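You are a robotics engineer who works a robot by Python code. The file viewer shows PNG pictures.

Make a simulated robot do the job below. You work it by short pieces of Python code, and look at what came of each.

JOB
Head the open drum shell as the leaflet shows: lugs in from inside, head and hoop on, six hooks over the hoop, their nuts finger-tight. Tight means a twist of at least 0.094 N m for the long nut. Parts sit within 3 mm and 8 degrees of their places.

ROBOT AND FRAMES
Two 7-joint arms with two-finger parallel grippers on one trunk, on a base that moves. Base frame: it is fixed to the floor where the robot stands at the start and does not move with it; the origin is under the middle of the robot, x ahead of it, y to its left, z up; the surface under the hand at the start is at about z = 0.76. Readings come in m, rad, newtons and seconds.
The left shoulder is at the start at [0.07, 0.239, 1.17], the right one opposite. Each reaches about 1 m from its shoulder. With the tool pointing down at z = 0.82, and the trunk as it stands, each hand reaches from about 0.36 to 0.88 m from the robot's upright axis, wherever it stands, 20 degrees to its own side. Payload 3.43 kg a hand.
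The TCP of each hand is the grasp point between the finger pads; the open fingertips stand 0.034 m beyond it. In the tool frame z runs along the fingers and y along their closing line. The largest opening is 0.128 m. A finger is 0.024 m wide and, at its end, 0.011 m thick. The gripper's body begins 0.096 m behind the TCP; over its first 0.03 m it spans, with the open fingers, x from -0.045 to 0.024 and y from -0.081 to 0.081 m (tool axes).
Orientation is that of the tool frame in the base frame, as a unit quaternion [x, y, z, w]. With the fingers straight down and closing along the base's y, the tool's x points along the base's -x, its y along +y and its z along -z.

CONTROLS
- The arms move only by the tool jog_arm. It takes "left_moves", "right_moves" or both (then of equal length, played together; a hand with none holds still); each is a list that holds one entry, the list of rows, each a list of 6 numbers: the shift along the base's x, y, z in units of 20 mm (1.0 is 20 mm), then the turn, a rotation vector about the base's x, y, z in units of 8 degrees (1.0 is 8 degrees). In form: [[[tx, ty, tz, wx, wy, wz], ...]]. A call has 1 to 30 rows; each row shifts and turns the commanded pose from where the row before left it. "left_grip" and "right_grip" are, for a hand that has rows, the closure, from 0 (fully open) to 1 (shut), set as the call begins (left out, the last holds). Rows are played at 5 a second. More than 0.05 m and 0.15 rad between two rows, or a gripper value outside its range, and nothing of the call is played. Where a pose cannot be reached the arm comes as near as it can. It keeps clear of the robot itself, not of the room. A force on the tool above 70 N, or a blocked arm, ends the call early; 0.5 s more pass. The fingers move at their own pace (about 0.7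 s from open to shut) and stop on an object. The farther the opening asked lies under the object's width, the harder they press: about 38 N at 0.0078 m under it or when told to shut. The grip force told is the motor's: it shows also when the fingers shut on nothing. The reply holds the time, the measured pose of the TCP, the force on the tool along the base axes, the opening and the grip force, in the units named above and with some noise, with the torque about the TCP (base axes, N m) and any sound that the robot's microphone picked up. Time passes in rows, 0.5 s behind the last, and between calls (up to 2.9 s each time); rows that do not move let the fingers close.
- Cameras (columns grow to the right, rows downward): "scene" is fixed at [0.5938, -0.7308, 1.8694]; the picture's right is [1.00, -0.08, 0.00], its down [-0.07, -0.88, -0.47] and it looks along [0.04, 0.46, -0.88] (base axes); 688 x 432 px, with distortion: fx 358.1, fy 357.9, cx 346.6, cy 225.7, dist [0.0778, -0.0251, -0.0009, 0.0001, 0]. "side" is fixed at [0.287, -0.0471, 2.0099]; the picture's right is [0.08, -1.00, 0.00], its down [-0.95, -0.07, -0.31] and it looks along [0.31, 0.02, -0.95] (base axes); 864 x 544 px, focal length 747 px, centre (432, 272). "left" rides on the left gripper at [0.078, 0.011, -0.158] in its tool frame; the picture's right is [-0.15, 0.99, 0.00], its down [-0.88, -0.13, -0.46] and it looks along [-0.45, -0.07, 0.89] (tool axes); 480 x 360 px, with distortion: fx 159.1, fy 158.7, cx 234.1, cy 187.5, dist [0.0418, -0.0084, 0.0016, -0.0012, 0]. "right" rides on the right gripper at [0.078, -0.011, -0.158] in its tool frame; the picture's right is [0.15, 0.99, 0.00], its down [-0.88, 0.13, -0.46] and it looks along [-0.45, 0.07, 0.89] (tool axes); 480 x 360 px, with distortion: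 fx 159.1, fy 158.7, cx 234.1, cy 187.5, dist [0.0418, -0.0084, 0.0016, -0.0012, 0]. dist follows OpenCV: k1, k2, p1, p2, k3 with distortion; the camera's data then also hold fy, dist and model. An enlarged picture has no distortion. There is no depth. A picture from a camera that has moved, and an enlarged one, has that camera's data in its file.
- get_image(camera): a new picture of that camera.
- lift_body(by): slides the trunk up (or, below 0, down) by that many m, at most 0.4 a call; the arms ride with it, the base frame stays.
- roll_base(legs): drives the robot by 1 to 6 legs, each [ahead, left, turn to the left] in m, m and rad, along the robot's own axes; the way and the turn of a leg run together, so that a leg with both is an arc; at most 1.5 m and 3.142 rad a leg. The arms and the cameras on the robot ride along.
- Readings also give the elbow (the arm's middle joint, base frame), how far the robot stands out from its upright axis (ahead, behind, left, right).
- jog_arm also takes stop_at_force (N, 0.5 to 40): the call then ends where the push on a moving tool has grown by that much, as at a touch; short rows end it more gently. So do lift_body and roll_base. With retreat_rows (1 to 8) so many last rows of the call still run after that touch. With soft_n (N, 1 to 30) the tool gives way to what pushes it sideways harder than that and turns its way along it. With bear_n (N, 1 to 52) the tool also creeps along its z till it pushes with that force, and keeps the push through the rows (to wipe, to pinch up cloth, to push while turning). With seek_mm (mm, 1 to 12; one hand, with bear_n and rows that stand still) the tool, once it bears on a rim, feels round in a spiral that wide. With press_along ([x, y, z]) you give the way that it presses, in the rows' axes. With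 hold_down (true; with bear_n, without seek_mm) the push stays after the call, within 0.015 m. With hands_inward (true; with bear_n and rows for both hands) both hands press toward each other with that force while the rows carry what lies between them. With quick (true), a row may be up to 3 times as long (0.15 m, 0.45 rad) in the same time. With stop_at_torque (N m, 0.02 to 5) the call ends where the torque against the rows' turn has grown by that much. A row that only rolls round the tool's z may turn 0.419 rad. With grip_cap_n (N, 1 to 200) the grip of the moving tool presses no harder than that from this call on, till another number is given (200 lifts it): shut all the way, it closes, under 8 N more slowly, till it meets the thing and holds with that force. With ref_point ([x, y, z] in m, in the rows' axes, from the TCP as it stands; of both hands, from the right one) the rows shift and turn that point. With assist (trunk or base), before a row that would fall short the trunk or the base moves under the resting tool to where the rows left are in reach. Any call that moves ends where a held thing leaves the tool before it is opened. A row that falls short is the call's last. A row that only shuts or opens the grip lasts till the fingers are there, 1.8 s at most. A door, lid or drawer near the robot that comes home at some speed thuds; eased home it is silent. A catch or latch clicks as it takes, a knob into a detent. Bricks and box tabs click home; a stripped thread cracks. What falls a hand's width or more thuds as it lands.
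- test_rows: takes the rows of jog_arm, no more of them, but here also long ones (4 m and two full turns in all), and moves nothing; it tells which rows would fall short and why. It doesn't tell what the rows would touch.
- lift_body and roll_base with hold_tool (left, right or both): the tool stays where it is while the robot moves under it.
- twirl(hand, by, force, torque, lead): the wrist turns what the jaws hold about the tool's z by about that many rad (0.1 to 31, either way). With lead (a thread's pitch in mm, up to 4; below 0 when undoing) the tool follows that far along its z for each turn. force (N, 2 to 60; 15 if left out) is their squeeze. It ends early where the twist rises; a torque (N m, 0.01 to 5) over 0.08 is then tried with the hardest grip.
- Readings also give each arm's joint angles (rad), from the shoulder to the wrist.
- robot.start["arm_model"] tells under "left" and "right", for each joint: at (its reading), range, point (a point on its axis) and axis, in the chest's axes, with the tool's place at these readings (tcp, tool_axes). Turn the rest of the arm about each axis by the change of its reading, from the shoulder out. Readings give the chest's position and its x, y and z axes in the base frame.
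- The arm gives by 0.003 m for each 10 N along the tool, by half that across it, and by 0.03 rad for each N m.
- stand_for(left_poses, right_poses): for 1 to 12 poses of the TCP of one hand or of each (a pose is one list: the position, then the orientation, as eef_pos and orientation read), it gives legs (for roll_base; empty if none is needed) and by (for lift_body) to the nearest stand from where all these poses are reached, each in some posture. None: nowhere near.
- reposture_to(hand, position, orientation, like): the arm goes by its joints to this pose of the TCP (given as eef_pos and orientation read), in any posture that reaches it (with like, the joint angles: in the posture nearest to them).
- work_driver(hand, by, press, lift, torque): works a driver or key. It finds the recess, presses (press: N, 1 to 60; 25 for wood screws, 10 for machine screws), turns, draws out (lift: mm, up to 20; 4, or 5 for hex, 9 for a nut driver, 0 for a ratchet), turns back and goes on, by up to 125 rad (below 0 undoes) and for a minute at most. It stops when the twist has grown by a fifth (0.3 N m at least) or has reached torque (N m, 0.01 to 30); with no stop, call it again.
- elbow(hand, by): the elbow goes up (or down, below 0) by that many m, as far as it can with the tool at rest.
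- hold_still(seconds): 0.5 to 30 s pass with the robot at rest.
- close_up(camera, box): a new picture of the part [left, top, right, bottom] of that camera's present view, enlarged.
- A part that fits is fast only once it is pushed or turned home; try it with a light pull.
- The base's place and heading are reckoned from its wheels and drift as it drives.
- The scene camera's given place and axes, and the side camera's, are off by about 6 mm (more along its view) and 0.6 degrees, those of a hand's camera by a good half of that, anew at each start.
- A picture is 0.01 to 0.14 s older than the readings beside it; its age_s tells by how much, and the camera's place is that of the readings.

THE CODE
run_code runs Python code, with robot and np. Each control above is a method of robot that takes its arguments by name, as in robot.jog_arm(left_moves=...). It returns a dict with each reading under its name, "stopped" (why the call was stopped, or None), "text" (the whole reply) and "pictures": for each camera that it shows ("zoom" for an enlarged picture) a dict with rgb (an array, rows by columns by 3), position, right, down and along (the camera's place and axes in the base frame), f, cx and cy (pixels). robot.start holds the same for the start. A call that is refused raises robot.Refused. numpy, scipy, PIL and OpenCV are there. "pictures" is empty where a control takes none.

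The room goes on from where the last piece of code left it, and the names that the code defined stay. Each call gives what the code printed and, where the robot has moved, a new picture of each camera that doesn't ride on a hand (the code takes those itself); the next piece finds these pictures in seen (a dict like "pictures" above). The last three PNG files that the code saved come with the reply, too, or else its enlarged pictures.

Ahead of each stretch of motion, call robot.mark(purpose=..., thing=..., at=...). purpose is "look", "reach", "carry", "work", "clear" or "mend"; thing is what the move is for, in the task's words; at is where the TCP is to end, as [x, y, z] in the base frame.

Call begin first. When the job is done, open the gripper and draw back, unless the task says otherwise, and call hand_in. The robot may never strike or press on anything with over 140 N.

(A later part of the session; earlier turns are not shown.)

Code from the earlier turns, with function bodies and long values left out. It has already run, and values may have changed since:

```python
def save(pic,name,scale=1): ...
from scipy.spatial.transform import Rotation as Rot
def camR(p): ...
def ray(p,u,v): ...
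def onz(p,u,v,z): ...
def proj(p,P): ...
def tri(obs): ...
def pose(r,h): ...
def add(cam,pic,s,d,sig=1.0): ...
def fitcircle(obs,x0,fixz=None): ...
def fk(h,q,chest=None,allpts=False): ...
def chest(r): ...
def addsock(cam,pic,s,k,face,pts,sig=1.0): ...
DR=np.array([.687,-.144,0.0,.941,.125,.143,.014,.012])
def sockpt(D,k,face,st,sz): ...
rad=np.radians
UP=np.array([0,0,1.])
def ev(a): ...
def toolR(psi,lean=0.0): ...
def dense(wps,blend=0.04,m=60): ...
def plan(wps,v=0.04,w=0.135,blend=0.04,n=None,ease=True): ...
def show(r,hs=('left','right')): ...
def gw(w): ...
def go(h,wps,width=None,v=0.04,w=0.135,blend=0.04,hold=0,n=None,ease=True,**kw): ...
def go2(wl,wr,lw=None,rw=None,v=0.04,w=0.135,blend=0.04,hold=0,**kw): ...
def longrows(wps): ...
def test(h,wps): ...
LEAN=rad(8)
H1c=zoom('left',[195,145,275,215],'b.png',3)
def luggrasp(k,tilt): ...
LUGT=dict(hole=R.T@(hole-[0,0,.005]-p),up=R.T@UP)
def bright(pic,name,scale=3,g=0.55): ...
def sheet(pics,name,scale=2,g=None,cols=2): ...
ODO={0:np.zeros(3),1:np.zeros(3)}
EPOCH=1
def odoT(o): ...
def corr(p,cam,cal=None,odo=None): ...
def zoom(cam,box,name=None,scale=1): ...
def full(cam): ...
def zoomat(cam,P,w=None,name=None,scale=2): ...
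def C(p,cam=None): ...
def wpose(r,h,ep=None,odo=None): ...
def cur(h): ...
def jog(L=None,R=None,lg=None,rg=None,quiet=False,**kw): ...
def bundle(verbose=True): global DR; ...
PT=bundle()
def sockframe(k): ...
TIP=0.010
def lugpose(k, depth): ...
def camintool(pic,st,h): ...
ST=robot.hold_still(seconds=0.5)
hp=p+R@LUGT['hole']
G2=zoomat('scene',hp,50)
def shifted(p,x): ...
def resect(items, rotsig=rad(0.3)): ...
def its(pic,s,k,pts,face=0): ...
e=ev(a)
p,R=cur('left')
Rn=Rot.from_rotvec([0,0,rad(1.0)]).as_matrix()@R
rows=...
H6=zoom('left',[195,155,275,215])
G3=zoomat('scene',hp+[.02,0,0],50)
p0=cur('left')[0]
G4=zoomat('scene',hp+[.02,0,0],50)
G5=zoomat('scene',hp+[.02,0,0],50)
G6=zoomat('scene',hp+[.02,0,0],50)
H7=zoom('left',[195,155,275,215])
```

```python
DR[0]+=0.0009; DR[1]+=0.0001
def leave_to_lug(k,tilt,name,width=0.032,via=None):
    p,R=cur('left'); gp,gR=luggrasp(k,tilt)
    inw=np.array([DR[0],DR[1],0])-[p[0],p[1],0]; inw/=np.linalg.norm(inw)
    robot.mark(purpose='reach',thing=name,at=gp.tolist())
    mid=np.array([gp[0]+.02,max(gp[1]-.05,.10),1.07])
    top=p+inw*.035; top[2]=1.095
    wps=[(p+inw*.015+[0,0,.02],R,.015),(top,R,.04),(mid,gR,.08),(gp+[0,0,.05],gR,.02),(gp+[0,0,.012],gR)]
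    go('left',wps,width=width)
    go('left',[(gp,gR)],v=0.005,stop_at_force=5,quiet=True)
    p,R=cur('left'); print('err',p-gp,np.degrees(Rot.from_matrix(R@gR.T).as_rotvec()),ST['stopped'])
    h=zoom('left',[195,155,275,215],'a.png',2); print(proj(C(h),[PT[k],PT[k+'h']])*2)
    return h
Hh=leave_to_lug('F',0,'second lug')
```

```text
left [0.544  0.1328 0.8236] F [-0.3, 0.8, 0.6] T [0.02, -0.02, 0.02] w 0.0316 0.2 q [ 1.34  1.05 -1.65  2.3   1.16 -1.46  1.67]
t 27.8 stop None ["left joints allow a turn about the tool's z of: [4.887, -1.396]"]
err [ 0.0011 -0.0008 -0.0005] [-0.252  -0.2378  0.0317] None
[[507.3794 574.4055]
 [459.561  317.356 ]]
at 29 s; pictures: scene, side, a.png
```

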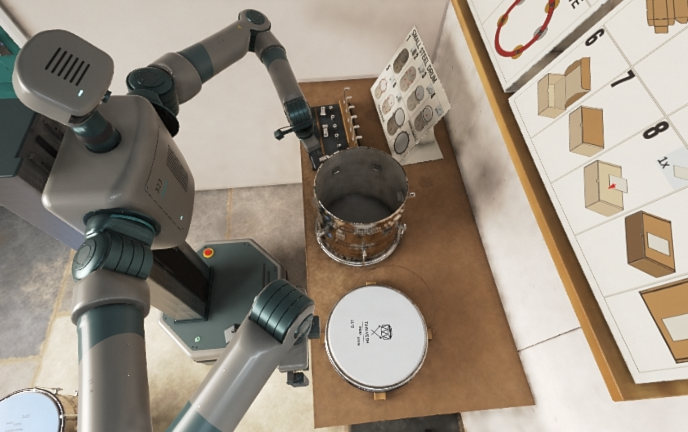

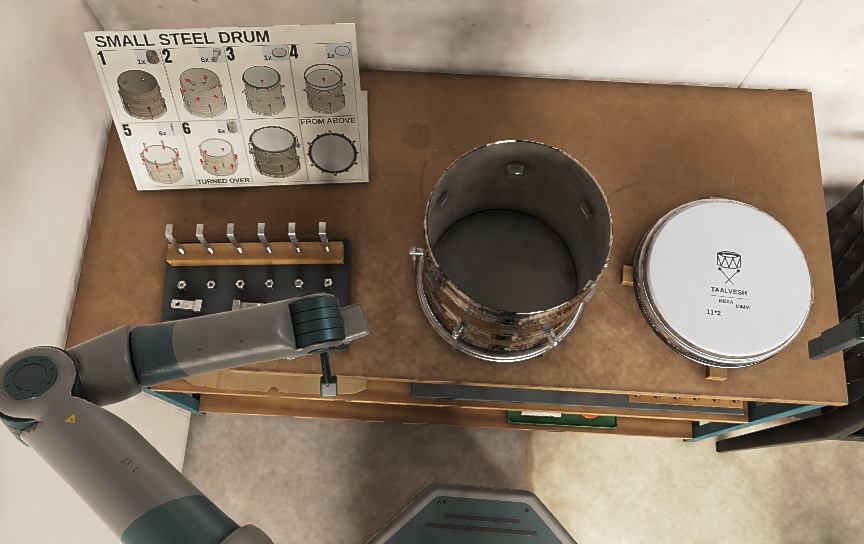

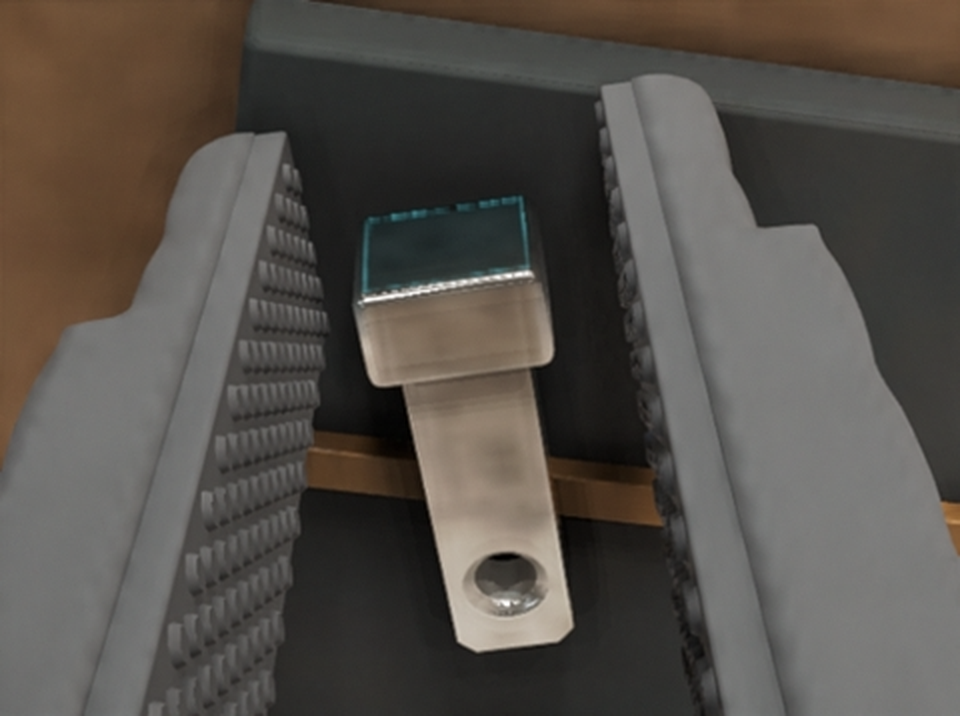

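```python
CT=np.array([0.0772,0.0114,-0.1588]); 
def cam_by_tcp(pic,st=None):
    p,R=wpose(st or pic['st'],'left'); return p+R@CT
def grip_lug(k,tilt):
    global LUGT
    jog(L=np.zeros((1,6)),lg=1.0)
    h=zoom('left',[195,155,275,215]); c=C(h); p,R=cur('left')
    d=PT[k]-PT[k+'h']; a=ev(np.arctan2(d[1],d[0])); up=UP*np.cos(tilt)+a*np.sin(tilt)
    off=(cam_by_tcp(h)+C(h)['position']-h['position']-np.r_[ODO[EPOCH][:2],0])-c['position']
    print('cam(tcp)-cam',off*1000)
    pos=c['position']+off/2
    Rc=camR(c); hole=PT[k]-up*.005
    ht=R.T@(hole-p); ht[1]=0
    LUGT=dict(hole=ht,up=R.T@up,ax=np.array([-1.,0,0]),n=Rc@up,d=up@(PT[k]-pos)); print(LUGT)
def carry_lug(k,name,mids=()):
    p,R=cur('left'); tp,tR=lugpose(k,-0.006); s,a=sockframe(k)
    robot.mark(purpose='carry',thing=name,at=tp.tolist())
    top=tp-ev(a)*.012; top[2]=1.10
    m=np.array([p[0]+.03,max(p[1]-.07,.10),1.08])
    Rm=mids[0] if mids else tR
    go('left',[(p+[0,0,.06],R,.03),(m,Rm,.08),(top,tR,.04),(tp-ev(a)*.008+[0,0,.03],tR,.02),(tp,tR)],hold=1)
    p,R=cur('left'); print('err',p-tp,np.degrees(Rot.from_matrix(R@tR.T).as_rotvec()))
    return look_sock(k)
def look_sock(k):
    ks=[(k-1)%6,k,(k+1)%6]
    ps=[zoomat('left',sockpt(DR,j,0,0,0)-(ev(sockframe(k)[1])*.012 if j==k else 0),48) for j in ks]
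    sheet(ps,'a.png',1.25,0.6,cols=3)
    for q,j in zip(ps,ks): print(j,(proj(C(q),[sockpt(DR,j,0,a,b) for a,b in((1,1),(-1,1),(-1,-1),(1,-1))])*1.25).round().tolist())
    return ps
grip_lug('F',0)
KP=carry_lug(1,'second lug')
```

```text
left [0.5466 0.131  0.8098] F [0.1, 0.3, -0.2] T [-0.01, 0.01, 0.01] w 0.0187 38.2 q [ 1.31  1.05 -1.65  2.28  1.12 -1.43  1.67]
t 29.8 stop None ["left joints allow a turn about the tool's z of: [4.887, -1.396]"]
cam(tcp)-cam [ 0.2649 -1.105   1.3285]
{'hole': array([-0.045,  0.   ,  0.036]), 'up': array([-0.1394, -0.0053, -0.9902]), 'ax': array([-1.,  0.,  0.]), 'n': array([ 0.0179,  0.5709, -0.8208]), 'd': np.float64(-0.16928542871472496)}
left [ 0.7137 -0.0916  0.9673] F [0.0, -0.2, -0.3] T [0.0, 0.05, 0.01] w 0.0187 37.8 q [ 1.7   0.36 -1.67  1.63  1.57 -1.6   2.32]
t 33.8 stop None ["left joints allow a turn about the tool's z of: [5.236, -0.698]"]
err [-0.0015 -0.     -0.0029] [ 0.135  -0.2353  0.1724]
0 [[359.0, 361.0], [139.0, 204.0], [238.0, 90.0], [436.0, 241.0]]
1 [[425.0, 352.0], [209.0, 377.0], [209.0, 251.0], [410.0, 227.0]]
2 [[451.0, 160.0], [267.0, 386.0], [173.0, 281.0], [334.0, 68.0]]
at 34 s; pictures: scene, side, a.png
```

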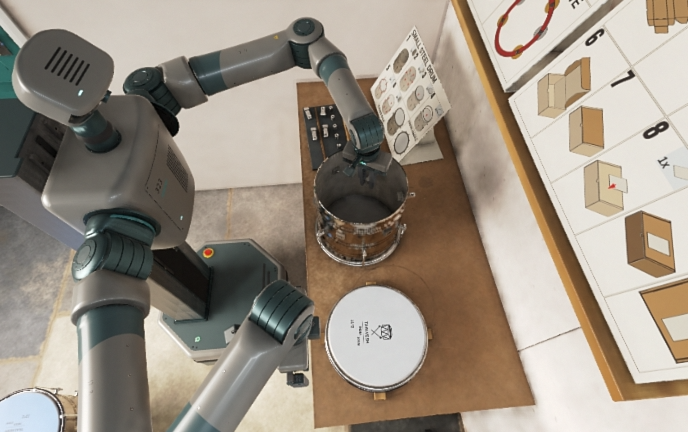

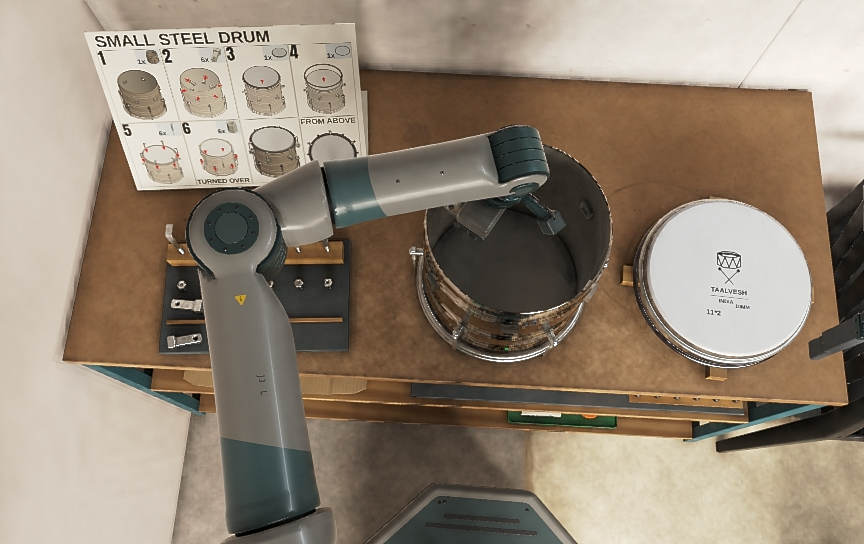

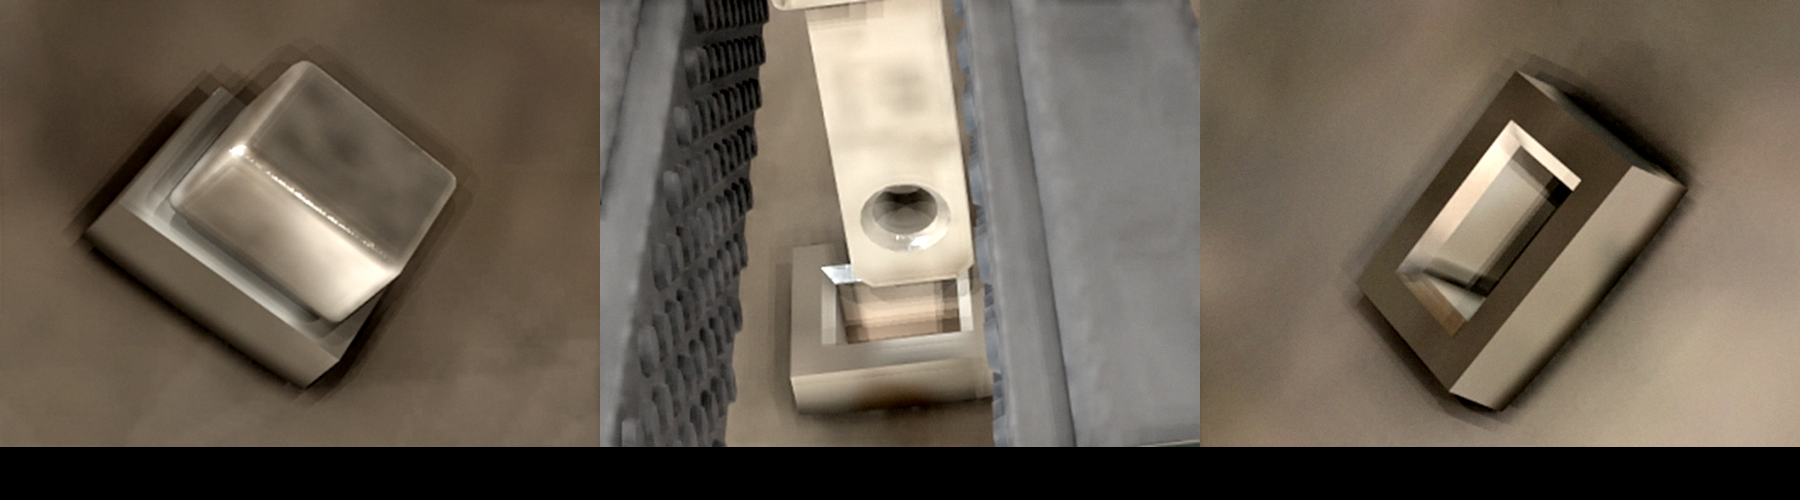

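```python
def lug_offset(k,ps,picks,holepx,edges,s=1.25):
    ks=[(k-1)%6,k,(k+1)%6]; items=[]
    for q,j,pk in zip(ps,ks,picks): items+=its(q,s,j,pk)
    x,e=resect(items); c=shifted(C(ps[1]),x); print('resect',x[:3]*1000,np.degrees(x[3:]),e)
    n=camR(c).T@LUGT['n']
    def onl(u,v):
        o,d=ray(c,u/s,v/s); return o+d*LUGT['d']/(n@d)
    P=onl(*holepx); dirs=[onl(*b)-onl(*a) for a,b in edges]; ax=sum(d/np.linalg.norm(d) for d in dirs); ax/=np.linalg.norm(ax)
    wd=np.linalg.norm(np.cross(onl(*edges[0][1])-onl(*edges[1][1]),ax))
    sp,a=sockframe(k); e=ev(a); t=np.cross(UP,e)
    dyaw=np.arctan2(ax@t,ax@e); d=P-sp-[0,0,.005]
    print('hole rel socket (rad,tan,z) mm',1000*np.array([d@e,d@t,d[2]]),'yaw',np.degrees(dyaw),'pitch',np.degrees(np.arcsin(ax[2])),'width',wd)
    return np.array([d@e,d@t,d[2]]),dyaw
def insert_lug(k,off,dyaw,name):
    p,R=cur('left'); sp,a=sockframe(k); e=ev(a); t=np.cross(UP,e)
    Rn=Rot.from_rotvec([0,0,-dyaw]).as_matrix()@R
    p1=p-t*off[1]-UP*off[2]+(R-Rn)@LUGT['hole']
    tot=0.032-off[0]
    robot.mark(purpose='work',thing=name,at=(p1+e*tot).tolist())
    st=[.002,.002,.002,.002,.003]+[.005]*5; rem=tot+.004-.001-sum(st)
    st+=[.003,.002]; rem-=.005; m=int(np.ceil(rem/.0012)); st+=[rem/m]*m
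    rows=np.r_[plan([(p,R),(p1+e*.001,Rn)],n=1),[np.r_[e*x/.02,0,0,0] for x in st]]
    jog(L=rows,stop_at_force=4.5)
    d=cur('left')[0]-p1; print('went',d@e,'of',tot,'side',d@t,d[2])
    h=zoom('left',[195,155,275,215]); bright(h,'a.png',1.5,0.7)
    return d@e-tot
off,dy=lug_offset(1,KP,[{(1,1):(341,359),(-1,1):(120,203),(-1,-1):(221,88)},{(-1,1):(191,377),(-1,-1):(193,250)},{(1,1):(432,165),(-1,1):(248,390),(-1,-1):(157,283),(1,-1):(318,70)}],(305,216),[((205,12),(253,272)),((344,0),(375,262))])
if np.abs(off[1:]).max()<.005 and abs(dy)<rad(5): insert_lug(1,off,dy,'second lug')
```

```text
resect [-2.2665  0.8512 -0.4707] [ 0.078  -0.2619  0.0478] 0.37646620671925063
hole rel socket (rad,tan,z) mm [-16.3388   3.0297  -0.9418] yaw -0.8363571757927598 pitch 0.5034120771167828 width 0.013995808770156654
left [ 0.7405 -0.0509  0.97  ] F [-0.7, 0.0, -0.2] T [-0.02, 0.04, 0.03] w 0.0187 38.0 q [ 1.69  0.41 -1.66  1.57  1.56 -1.61  2.22]
t 38.3 stop stopped in row 20 (left hand): the force on the tool changed by as much as was asked; the commanded pose now lies on the row's line, as far along as the tool got ["left joints allow a turn about the tool's z of: [5.061, -0.698]", "stopped in row 20 (left hand): the force on the tool changed by as much as was asked; the commanded pose now lies on the row's line, as far along as the tool got"]
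went 0.04861525844549597 of 0.048338758955848576 side 0.00044895648869531813 0.0017582200625374522
at 38 s; pictures: scene, side, a.png
```

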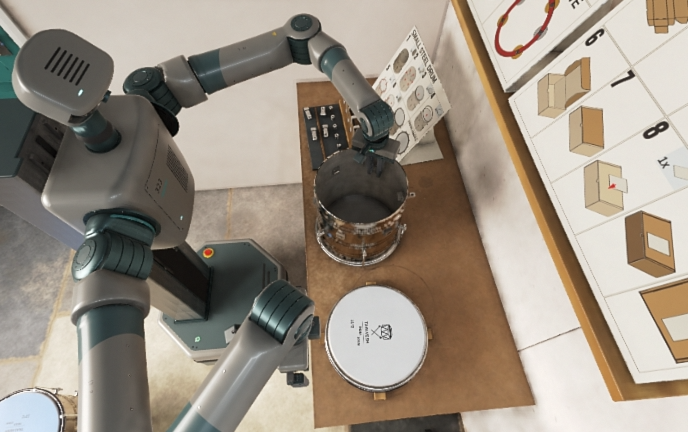

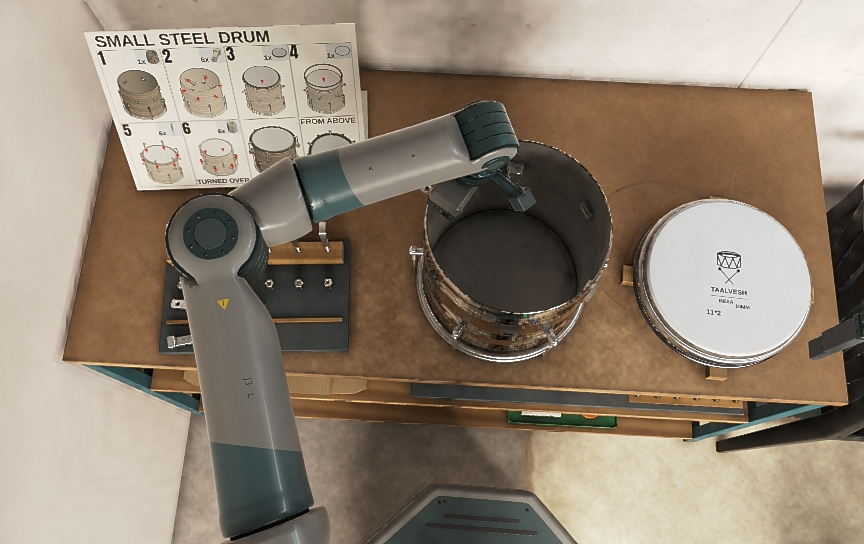

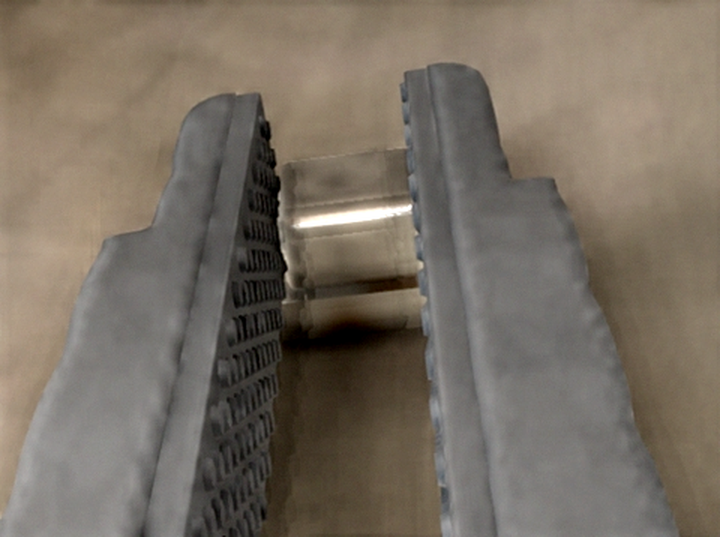

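```python
TILT=rad(5.4)
def luggrasp(k,tilt):
    d=PT[k]-PT[k+'h']; psi=np.arctan2(d[1],d[0]); R=toolR(psi,LEAN-tilt)
    ft=PT[k+'h']-0.0085*ev(psi); ft[2]=0.7778
    return ft-0.034*R[:,2],R
def release(h,w,thing):
    robot.mark(purpose='clear',thing=thing,at=cur(h)[0].tolist())
    if h=='left': jog(L=np.zeros((1,6)),lg=gw(w),quiet=True)
    else: jog(R=np.zeros((1,6)),rg=gw(w),quiet=True)
def leave_to_lug(k,tilt,name,width=0.030):
    p,R=cur('left'); gp,gR=luggrasp(k,tilt)
    inw=np.array([DR[0],DR[1],0])-[p[0],p[1],0]; inw/=np.linalg.norm(inw)
    robot.mark(purpose='reach',thing=name,at=gp.tolist())
    mid=np.array([gp[0]+.03,.10,1.08])
    top=p+inw*.035; top[2]=1.095
    rv=Rot.from_matrix(gR@R.T).as_rotvec(); Rm=Rot.from_rotvec(rv*.55).as_matrix()@R
    wps=[(p+inw*.015+[0,0,.02],R,.015),(top,R,.04),(mid,Rm,.08),(gp+[0,0,.07],gR,.04),(gp+[0,0,.02],gR)]
    go('left',wps,width=width,quiet=True)
    go('left',[(gp,gR)],v=0.006,stop_at_force=5,quiet=True)
    p,R=cur('left'); print('err',p-gp,np.degrees(Rot.from_matrix(R@gR.T).as_rotvec()),ST['stopped'],ST['left_joint angles'])
    h=zoom('left',[185,150,285,225],'a.png',1.5); print(proj(C(h),[PT[k],PT[k+'h']])*1.5)
    return h
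print(test('left',[(cur('left')[0]+[0,0,.15],cur('left')[1]),(luggrasp('A',TILT)[0]+[0,0,.2],luggrasp('A',TILT)[1]),luggrasp('A',TILT)]))
release('left',.030,'second lug')
Hh=leave_to_lug('A',TILT,'third lug')
```

```text
every row is in reach
err [0.0001 0.0002 0.0011] [-0.2479  0.1329 -0.165 ] None [1.431, 1.306, -1.74, 1.792, 1.424, -1.3, 2.049]
[[386.0011 390.6446]
 [356.9313 236.7662]]
at 46 s; pictures: scene, side, a.png
```

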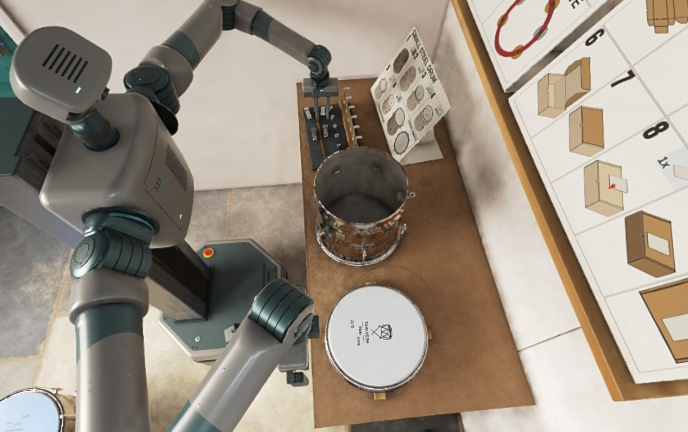

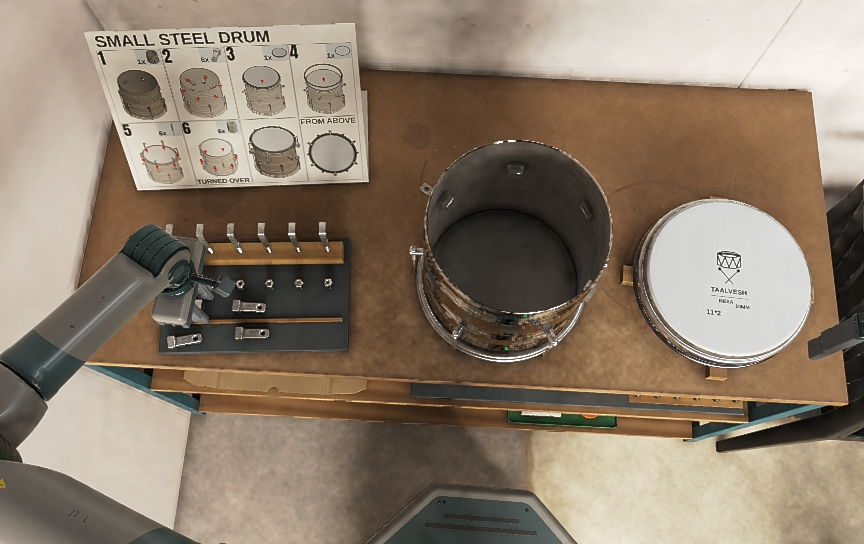

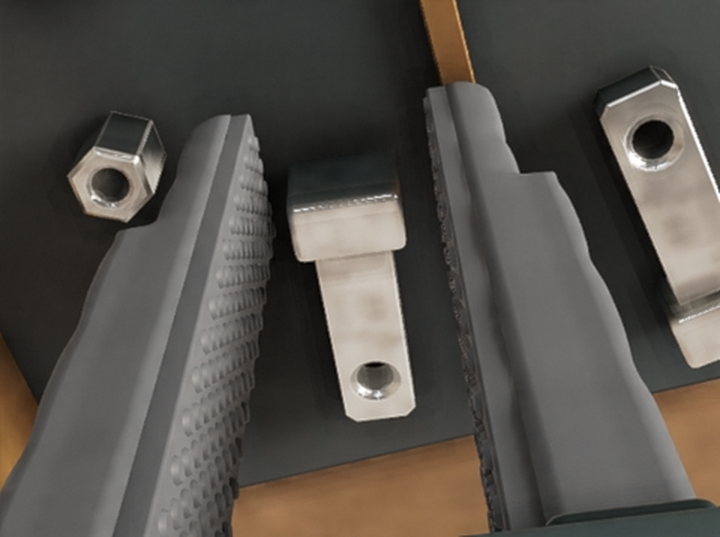

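```python
RCT=Rot.from_rotvec(rad([20.1,23.15,-96.35])).as_matrix()  # camera axes (rows) in tool frame, nominal
def intool(pic):
    q=dict(pic); q['right'],q['down'],q['along']=RCT; q['position']=np.array([0.0767,0.0109,-0.1595]); q['ep']=0
    return corr(q,'left')
def headfront(pic,u,v,k):
    p,R=wpose(pic['st'],'left'); o,d=ray(intool(pic),u,v); n=R.T@UP
    return o+d*((PT[k+'h'][2]-0.0005-p[2])-n@o)/(n@d)
print(headfront(Hh,351/1.5,257/1.5,'A'),ST['left_elbow'],ST['stands out'])
print(proj(intool(H1c),[[.012,-.0169,.034],[.012,.0169,.034]])*3)
```

```text
[-0.0138 -0.0009  0.0237] [0.2892, 0.4757, 1.1514] [0.577, 0.299, 0.717, 0.714]
[[463.189  321.02  ]
 [869.1367 262.6513]]
at 46 s; pictures: none, as the robot has not moved
```

```python
p,R=cur('left'); go('left',[(p+R@[.0017,-.001,0],R)],quiet=True)
def carry_lug(k,name):
    p,R=cur('left'); tp,tR=lugpose(k,-0.006); s,a=sockframe(k)
    tp=tp+[0,0,.0015]
    robot.mark(purpose='carry',thing=name,at=tp.tolist())
    top=tp-ev(a)*.012; top[2]=1.105
    m=np.array([p[0]+.04,.10,1.09])
    rv=Rot.from_matrix(tR@R.T).as_rotvec(); Rm=Rot.from_rotvec(rv*.55).as_matrix()@R
    wps=[(p+[0,0,.06],R,.03),(m,Rm,.08),(top,tR,.04),(tp-ev(a)*.008+[0,0,.03],tR,.02),(tp,tR)]
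    t=test('left',wps); print(t)
    if 'every row' not in t: return None
    go('left',wps,hold=1)
    p,R=cur('left'); print('err',p-tp,np.degrees(Rot.from_matrix(R@tR.T).as_rotvec()))
    return look_sock(k)
grip_lug('A',TILT)
KP=carry_lug(5,'third lug')
```

```text
left [0.5916 0.3569 0.8122] F [0.1, -0.5, 0.4] T [0.01, 0.02, 0.0] w 0.0187 38.2 q [ 1.43  1.3  -1.74  1.79  1.42 -1.3   2.05]
t 46.6 stop None ["left joints allow a turn about the tool's z of: [5.061, -0.873]"]
cam(tcp)-cam [ 1.5635 -0.3045 -0.7712]
{'hole': array([-0.0484,  0.    ,  0.0363]), 'up': array([-0.1348,  0.0024, -0.9909]), 'ax': array([-1.,  0.,  0.]), 'n': array([ 0.0262,  0.5674, -0.823 ]), 'd': np.float64(-0.17097104329796592)}
every row is in reach
left [ 0.7135 -0.1939  0.9699] F [-1.0, -0.5, -1.6] T [0.02, 0.01, 0.0] w 0.0187 38.2 q [ 1.62  0.26 -1.54  1.56  1.58 -1.48  0.26]
t 53.0 stop None ["left joints allow a turn about the tool's z of: [3.142, -2.618]"]
err [-0.0011  0.0002 -0.0019] [-0.2314  0.1643 -0.1572]
4 [[359.0, 359.0], [146.0, 205.0], [239.0, 93.0], [431.0, 240.0]]
5 [[426.0, 350.0], [213.0, 377.0], [210.0, 252.0], [408.0, 227.0]]
0 [[449.0, 161.0], [271.0, 383.0], [177.0, 280.0], [333.0, 71.0]]
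at 53 s; pictures: scene, side, a.png
```

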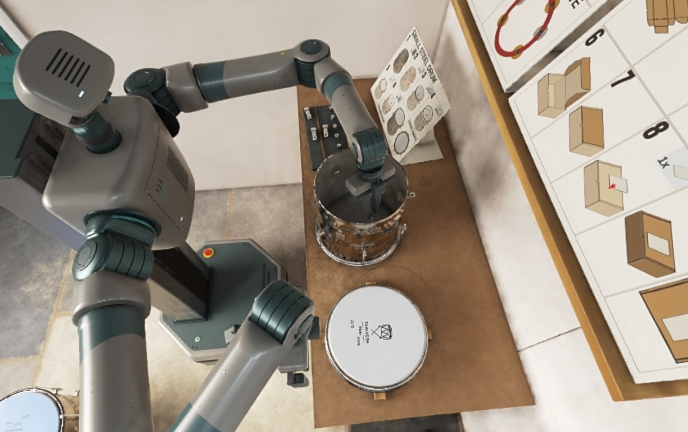

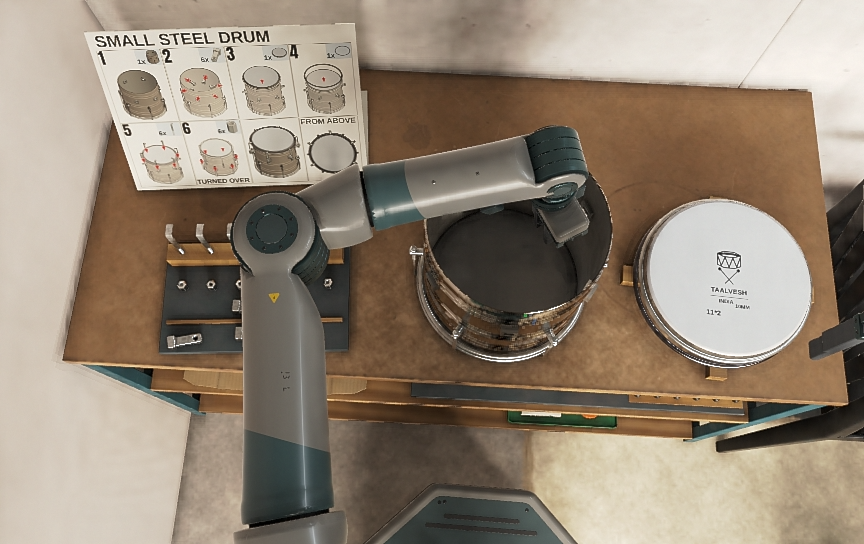

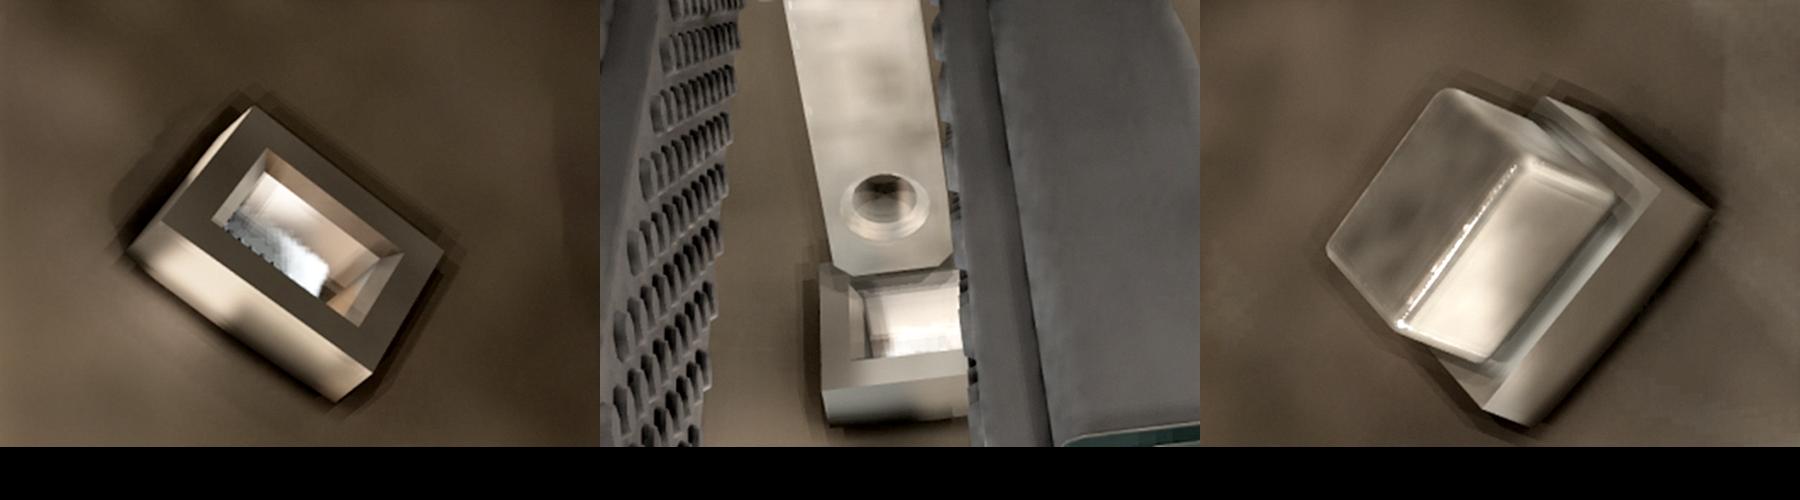

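```python
off,dy=lug_offset(5,KP,[{(1,1):(373,373),(-1,1):(161,219),(-1,-1):(253,105),(1,-1):(445,252)},{(-1,1):(223,391),(-1,-1):(221,265)},{(1,1):(460,189),(-1,1):(282,408),(1,-1):(345,97)}],(285,206),[((186,5),(232,258)),((320,0),(352,250))])
off[2]+=0.0007
if np.abs(off[1:]).max()<.005 and abs(dy)<rad(5): short=insert_lug(5,off,dy,'third lug')
```

```text
resect [-2.6538  1.2556 -0.8169] [-0.0975 -0.036   0.2926] 0.5646414980719536
hole rel socket (rad,tan,z) mm [-21.0974  -2.0589  -1.0701] yaw -0.7148827196913907 pitch 0.11598231113569055 width 0.013853402201085347
left [ 0.7204 -0.2031  0.971 ] F [-0.5, -0.5, -0.4] T [0.06, 0.01, 0.0] w 0.0187 37.6 q [ 1.62  0.23 -1.53  1.51  1.58 -1.49  0.25]
t 55.1 stop stopped in row 8 (left hand): the force on the tool changed by as much as was asked; the commanded pose now lies on the row's line, as far along as the tool got ["left joints allow a turn about the tool's z of: [3.142, -2.618]", "stopped in row 8 (left hand): the force on the tool changed by as much as was asked; the commanded pose now lies on the row's line, as far along as the tool got"]
went 0.011427829093752366 of 0.05309736125386888 side -0.00012858096374083206 0.0007299070520087048
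at 55 s; pictures: scene, side, a.png
```

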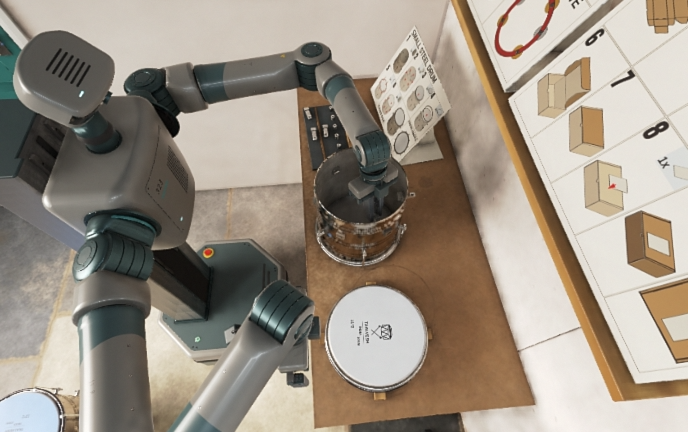

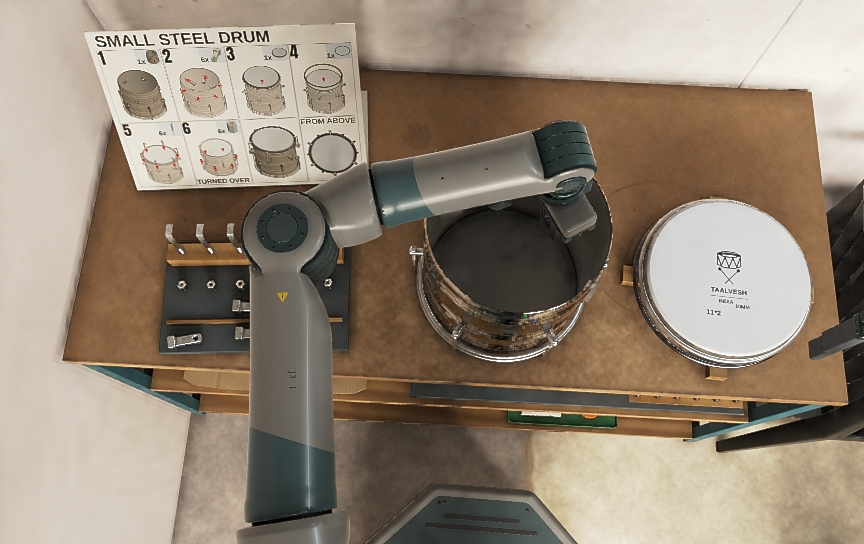

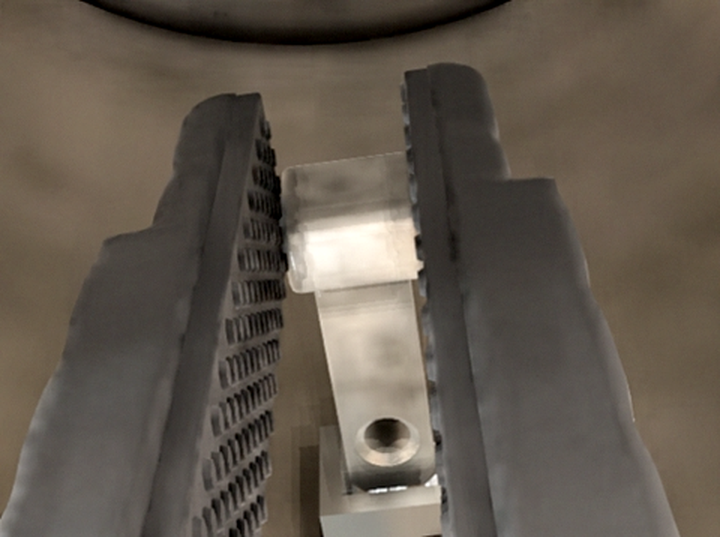

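```python
KP=look_sock(5)
q=zoomat('left',sockframe(5)[0],24); bright(q,'b.png',2,0.6)
sp,a=sockframe(5); t=np.cross(UP,ev(a))
print(ST['left_ft_force'],ST['left_ft_torque'])
```

```text
4 [[358.0, 361.0], [138.0, 197.0], [238.0, 91.0], [436.0, 247.0]]
5 [[426.0, 351.0], [209.0, 377.0], [209.0, 256.0], [410.0, 231.0]]
0 [[452.0, 151.0], [269.0, 383.0], [175.0, 286.0], [334.0, 68.0]]
[-0.5, -0.5, -0.4] [0.06, 0.01, 0.0]
at 55 s; pictures: a.png, b.png
```

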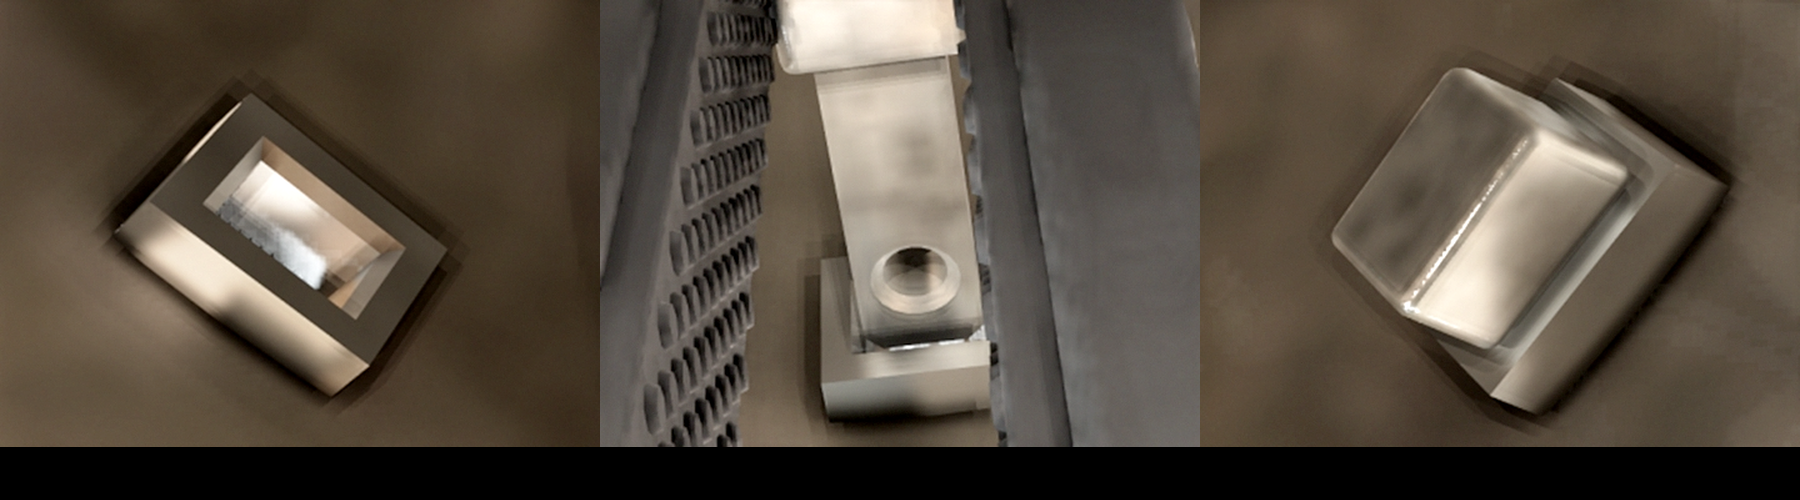

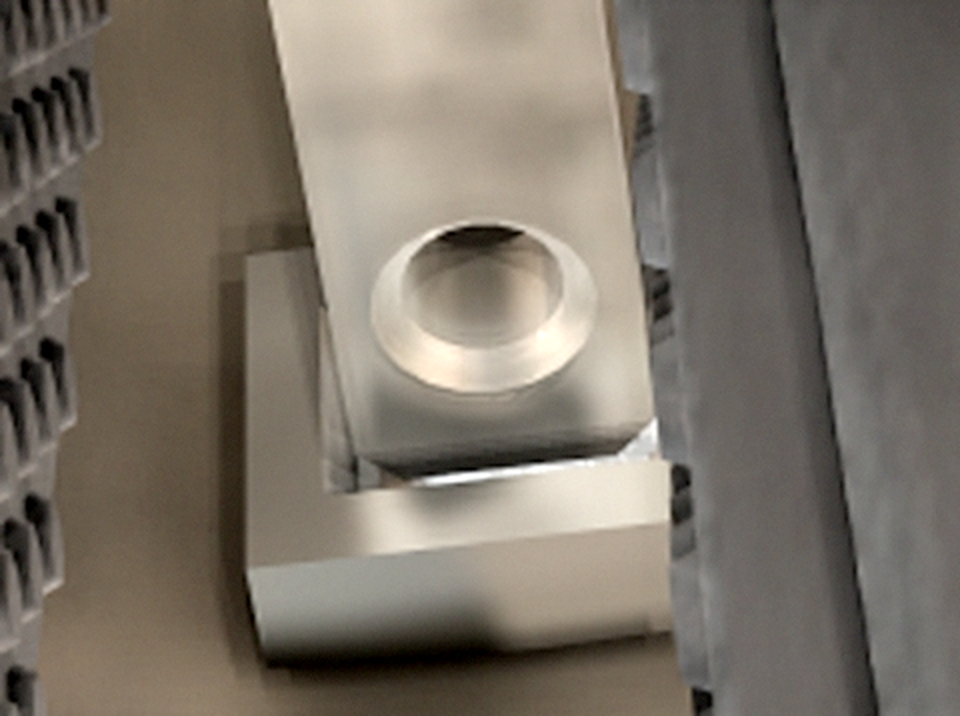

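```python
off,dy=lug_offset(5,KP,[{(1,1):(369,366),(-1,1):(149,202),(-1,-1):(249,93),(1,-1):(447,249)},{(-1,1):(222,383),(-1,-1):(221,259)},{(1,1):(475,166),(-1,1):(290,396),(1,-1):(357,79)}],(315,280),[((215,74),(261,332)),((348,58),(382,322))])
```

```text
resect [-2.3004  0.6709 -1.7397] [-0.3799 -0.1153  0.214 ] 0.5332728427121209
hole rel socket (rad,tan,z) mm [-9.416  -0.3267  0.7449] yaw -0.3110396175832628 pitch 0.398175418593653 width 0.014003136292367518
at 55 s; pictures: none, as the robot has not moved
```

```python
def insert_lug(k,off,dyaw,name):
    p,R=cur('left'); sp,a=sockframe(k); e=ev(a); t=np.cross(UP,e)
    Rn=Rot.from_rotvec([0,0,-dyaw]).as_matrix()@R
    p1=p-t*off[1]-UP*off[2]+(R-Rn)@LUGT['hole']
    tot=0.032-off[0]; gap=max(-off[0]-TIP,0)
    robot.mark(purpose='work',thing=name,at=(p1+e*tot).tolist())
    first=max(gap-.003,0)*.5
    st=([first] if first>0 else [])+[.0015]*(4 if gap>0 else 2)+[.003]
    rem=tot-.004-first-sum(st); m=int(np.ceil(rem/.005)); st+=[rem/m]*m+[.002]+[.0012]*5
    rows=np.r_[plan([(p,R),(p1+e*first,Rn)],n=1),[np.r_[e*x/.02,0,0,0] for x in st]]
    jog(L=rows,stop_at_force=4.5,quiet=True)
    d=cur('left')[0]-p1; print('went',d@e,'of',tot,'side',d@t,d[2],ST['left_ft_force'],ST['stopped'])
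    h=zoom('left',[205,160,265,205]); bright(h,'a.png',1.2,0.7)
    return d@e-tot
off[2]+=0.0003
short=insert_lug(5,off,dy,'third lug')
```

```text
went -2.9095136839317714e-05 of 0.04141604615709648 side -0.0010695397477266857 0.0019448797704231247 [0.5, -0.3, -1.2] stopped in row 4 (left hand): the force on the tool changed by as much as was asked; the commanded pose now lies on the row's line, as far along as the tool got
at 56 s; pictures: scene, side, a.png
```

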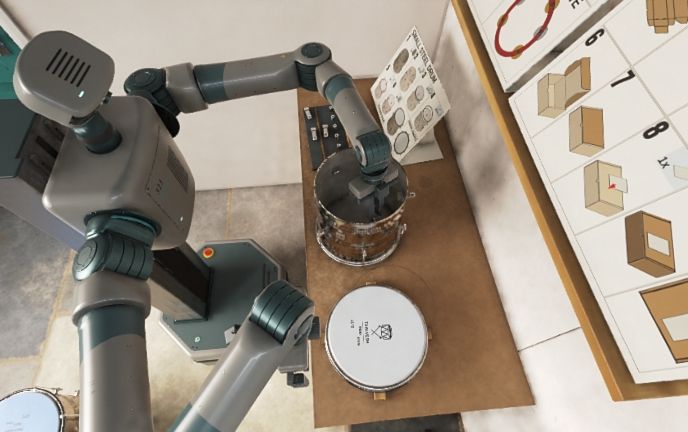

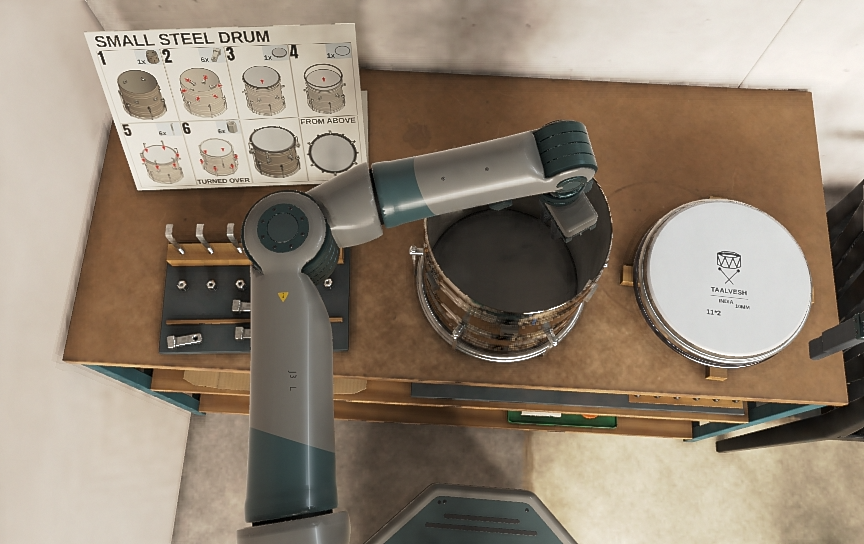

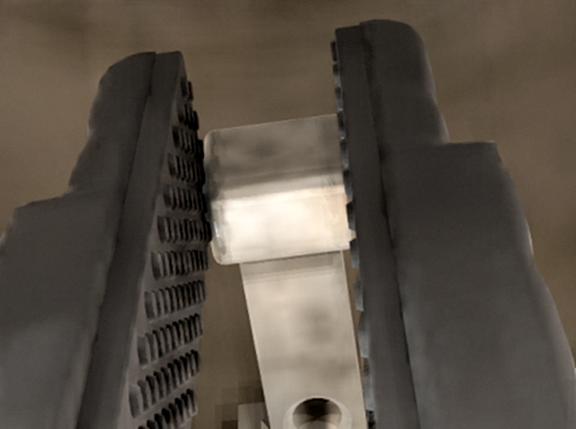

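```python
KP=look_sock(5); print(ST['left_eef_pos'],ST['left_ft_force'],ST['left_ft_torque'])
q=zoomat('left',sockframe(5)[0],24); bright(q,'b.png',2,0.6)
```

```text
4 [[358.0, 363.0], [135.0, 195.0], [240.0, 90.0], [439.0, 249.0]]
5 [[425.0, 354.0], [206.0, 378.0], [209.0, 256.0], [411.0, 233.0]]
0 [[452.0, 153.0], [268.0, 385.0], [174.0, 287.0], [336.0, 70.0]]
[0.7195, -0.2036, 0.9719] [0.5, -0.3, -1.2] [-0.03, 0.03, 0.0]
at 56 s; pictures: a.png, b.png
```

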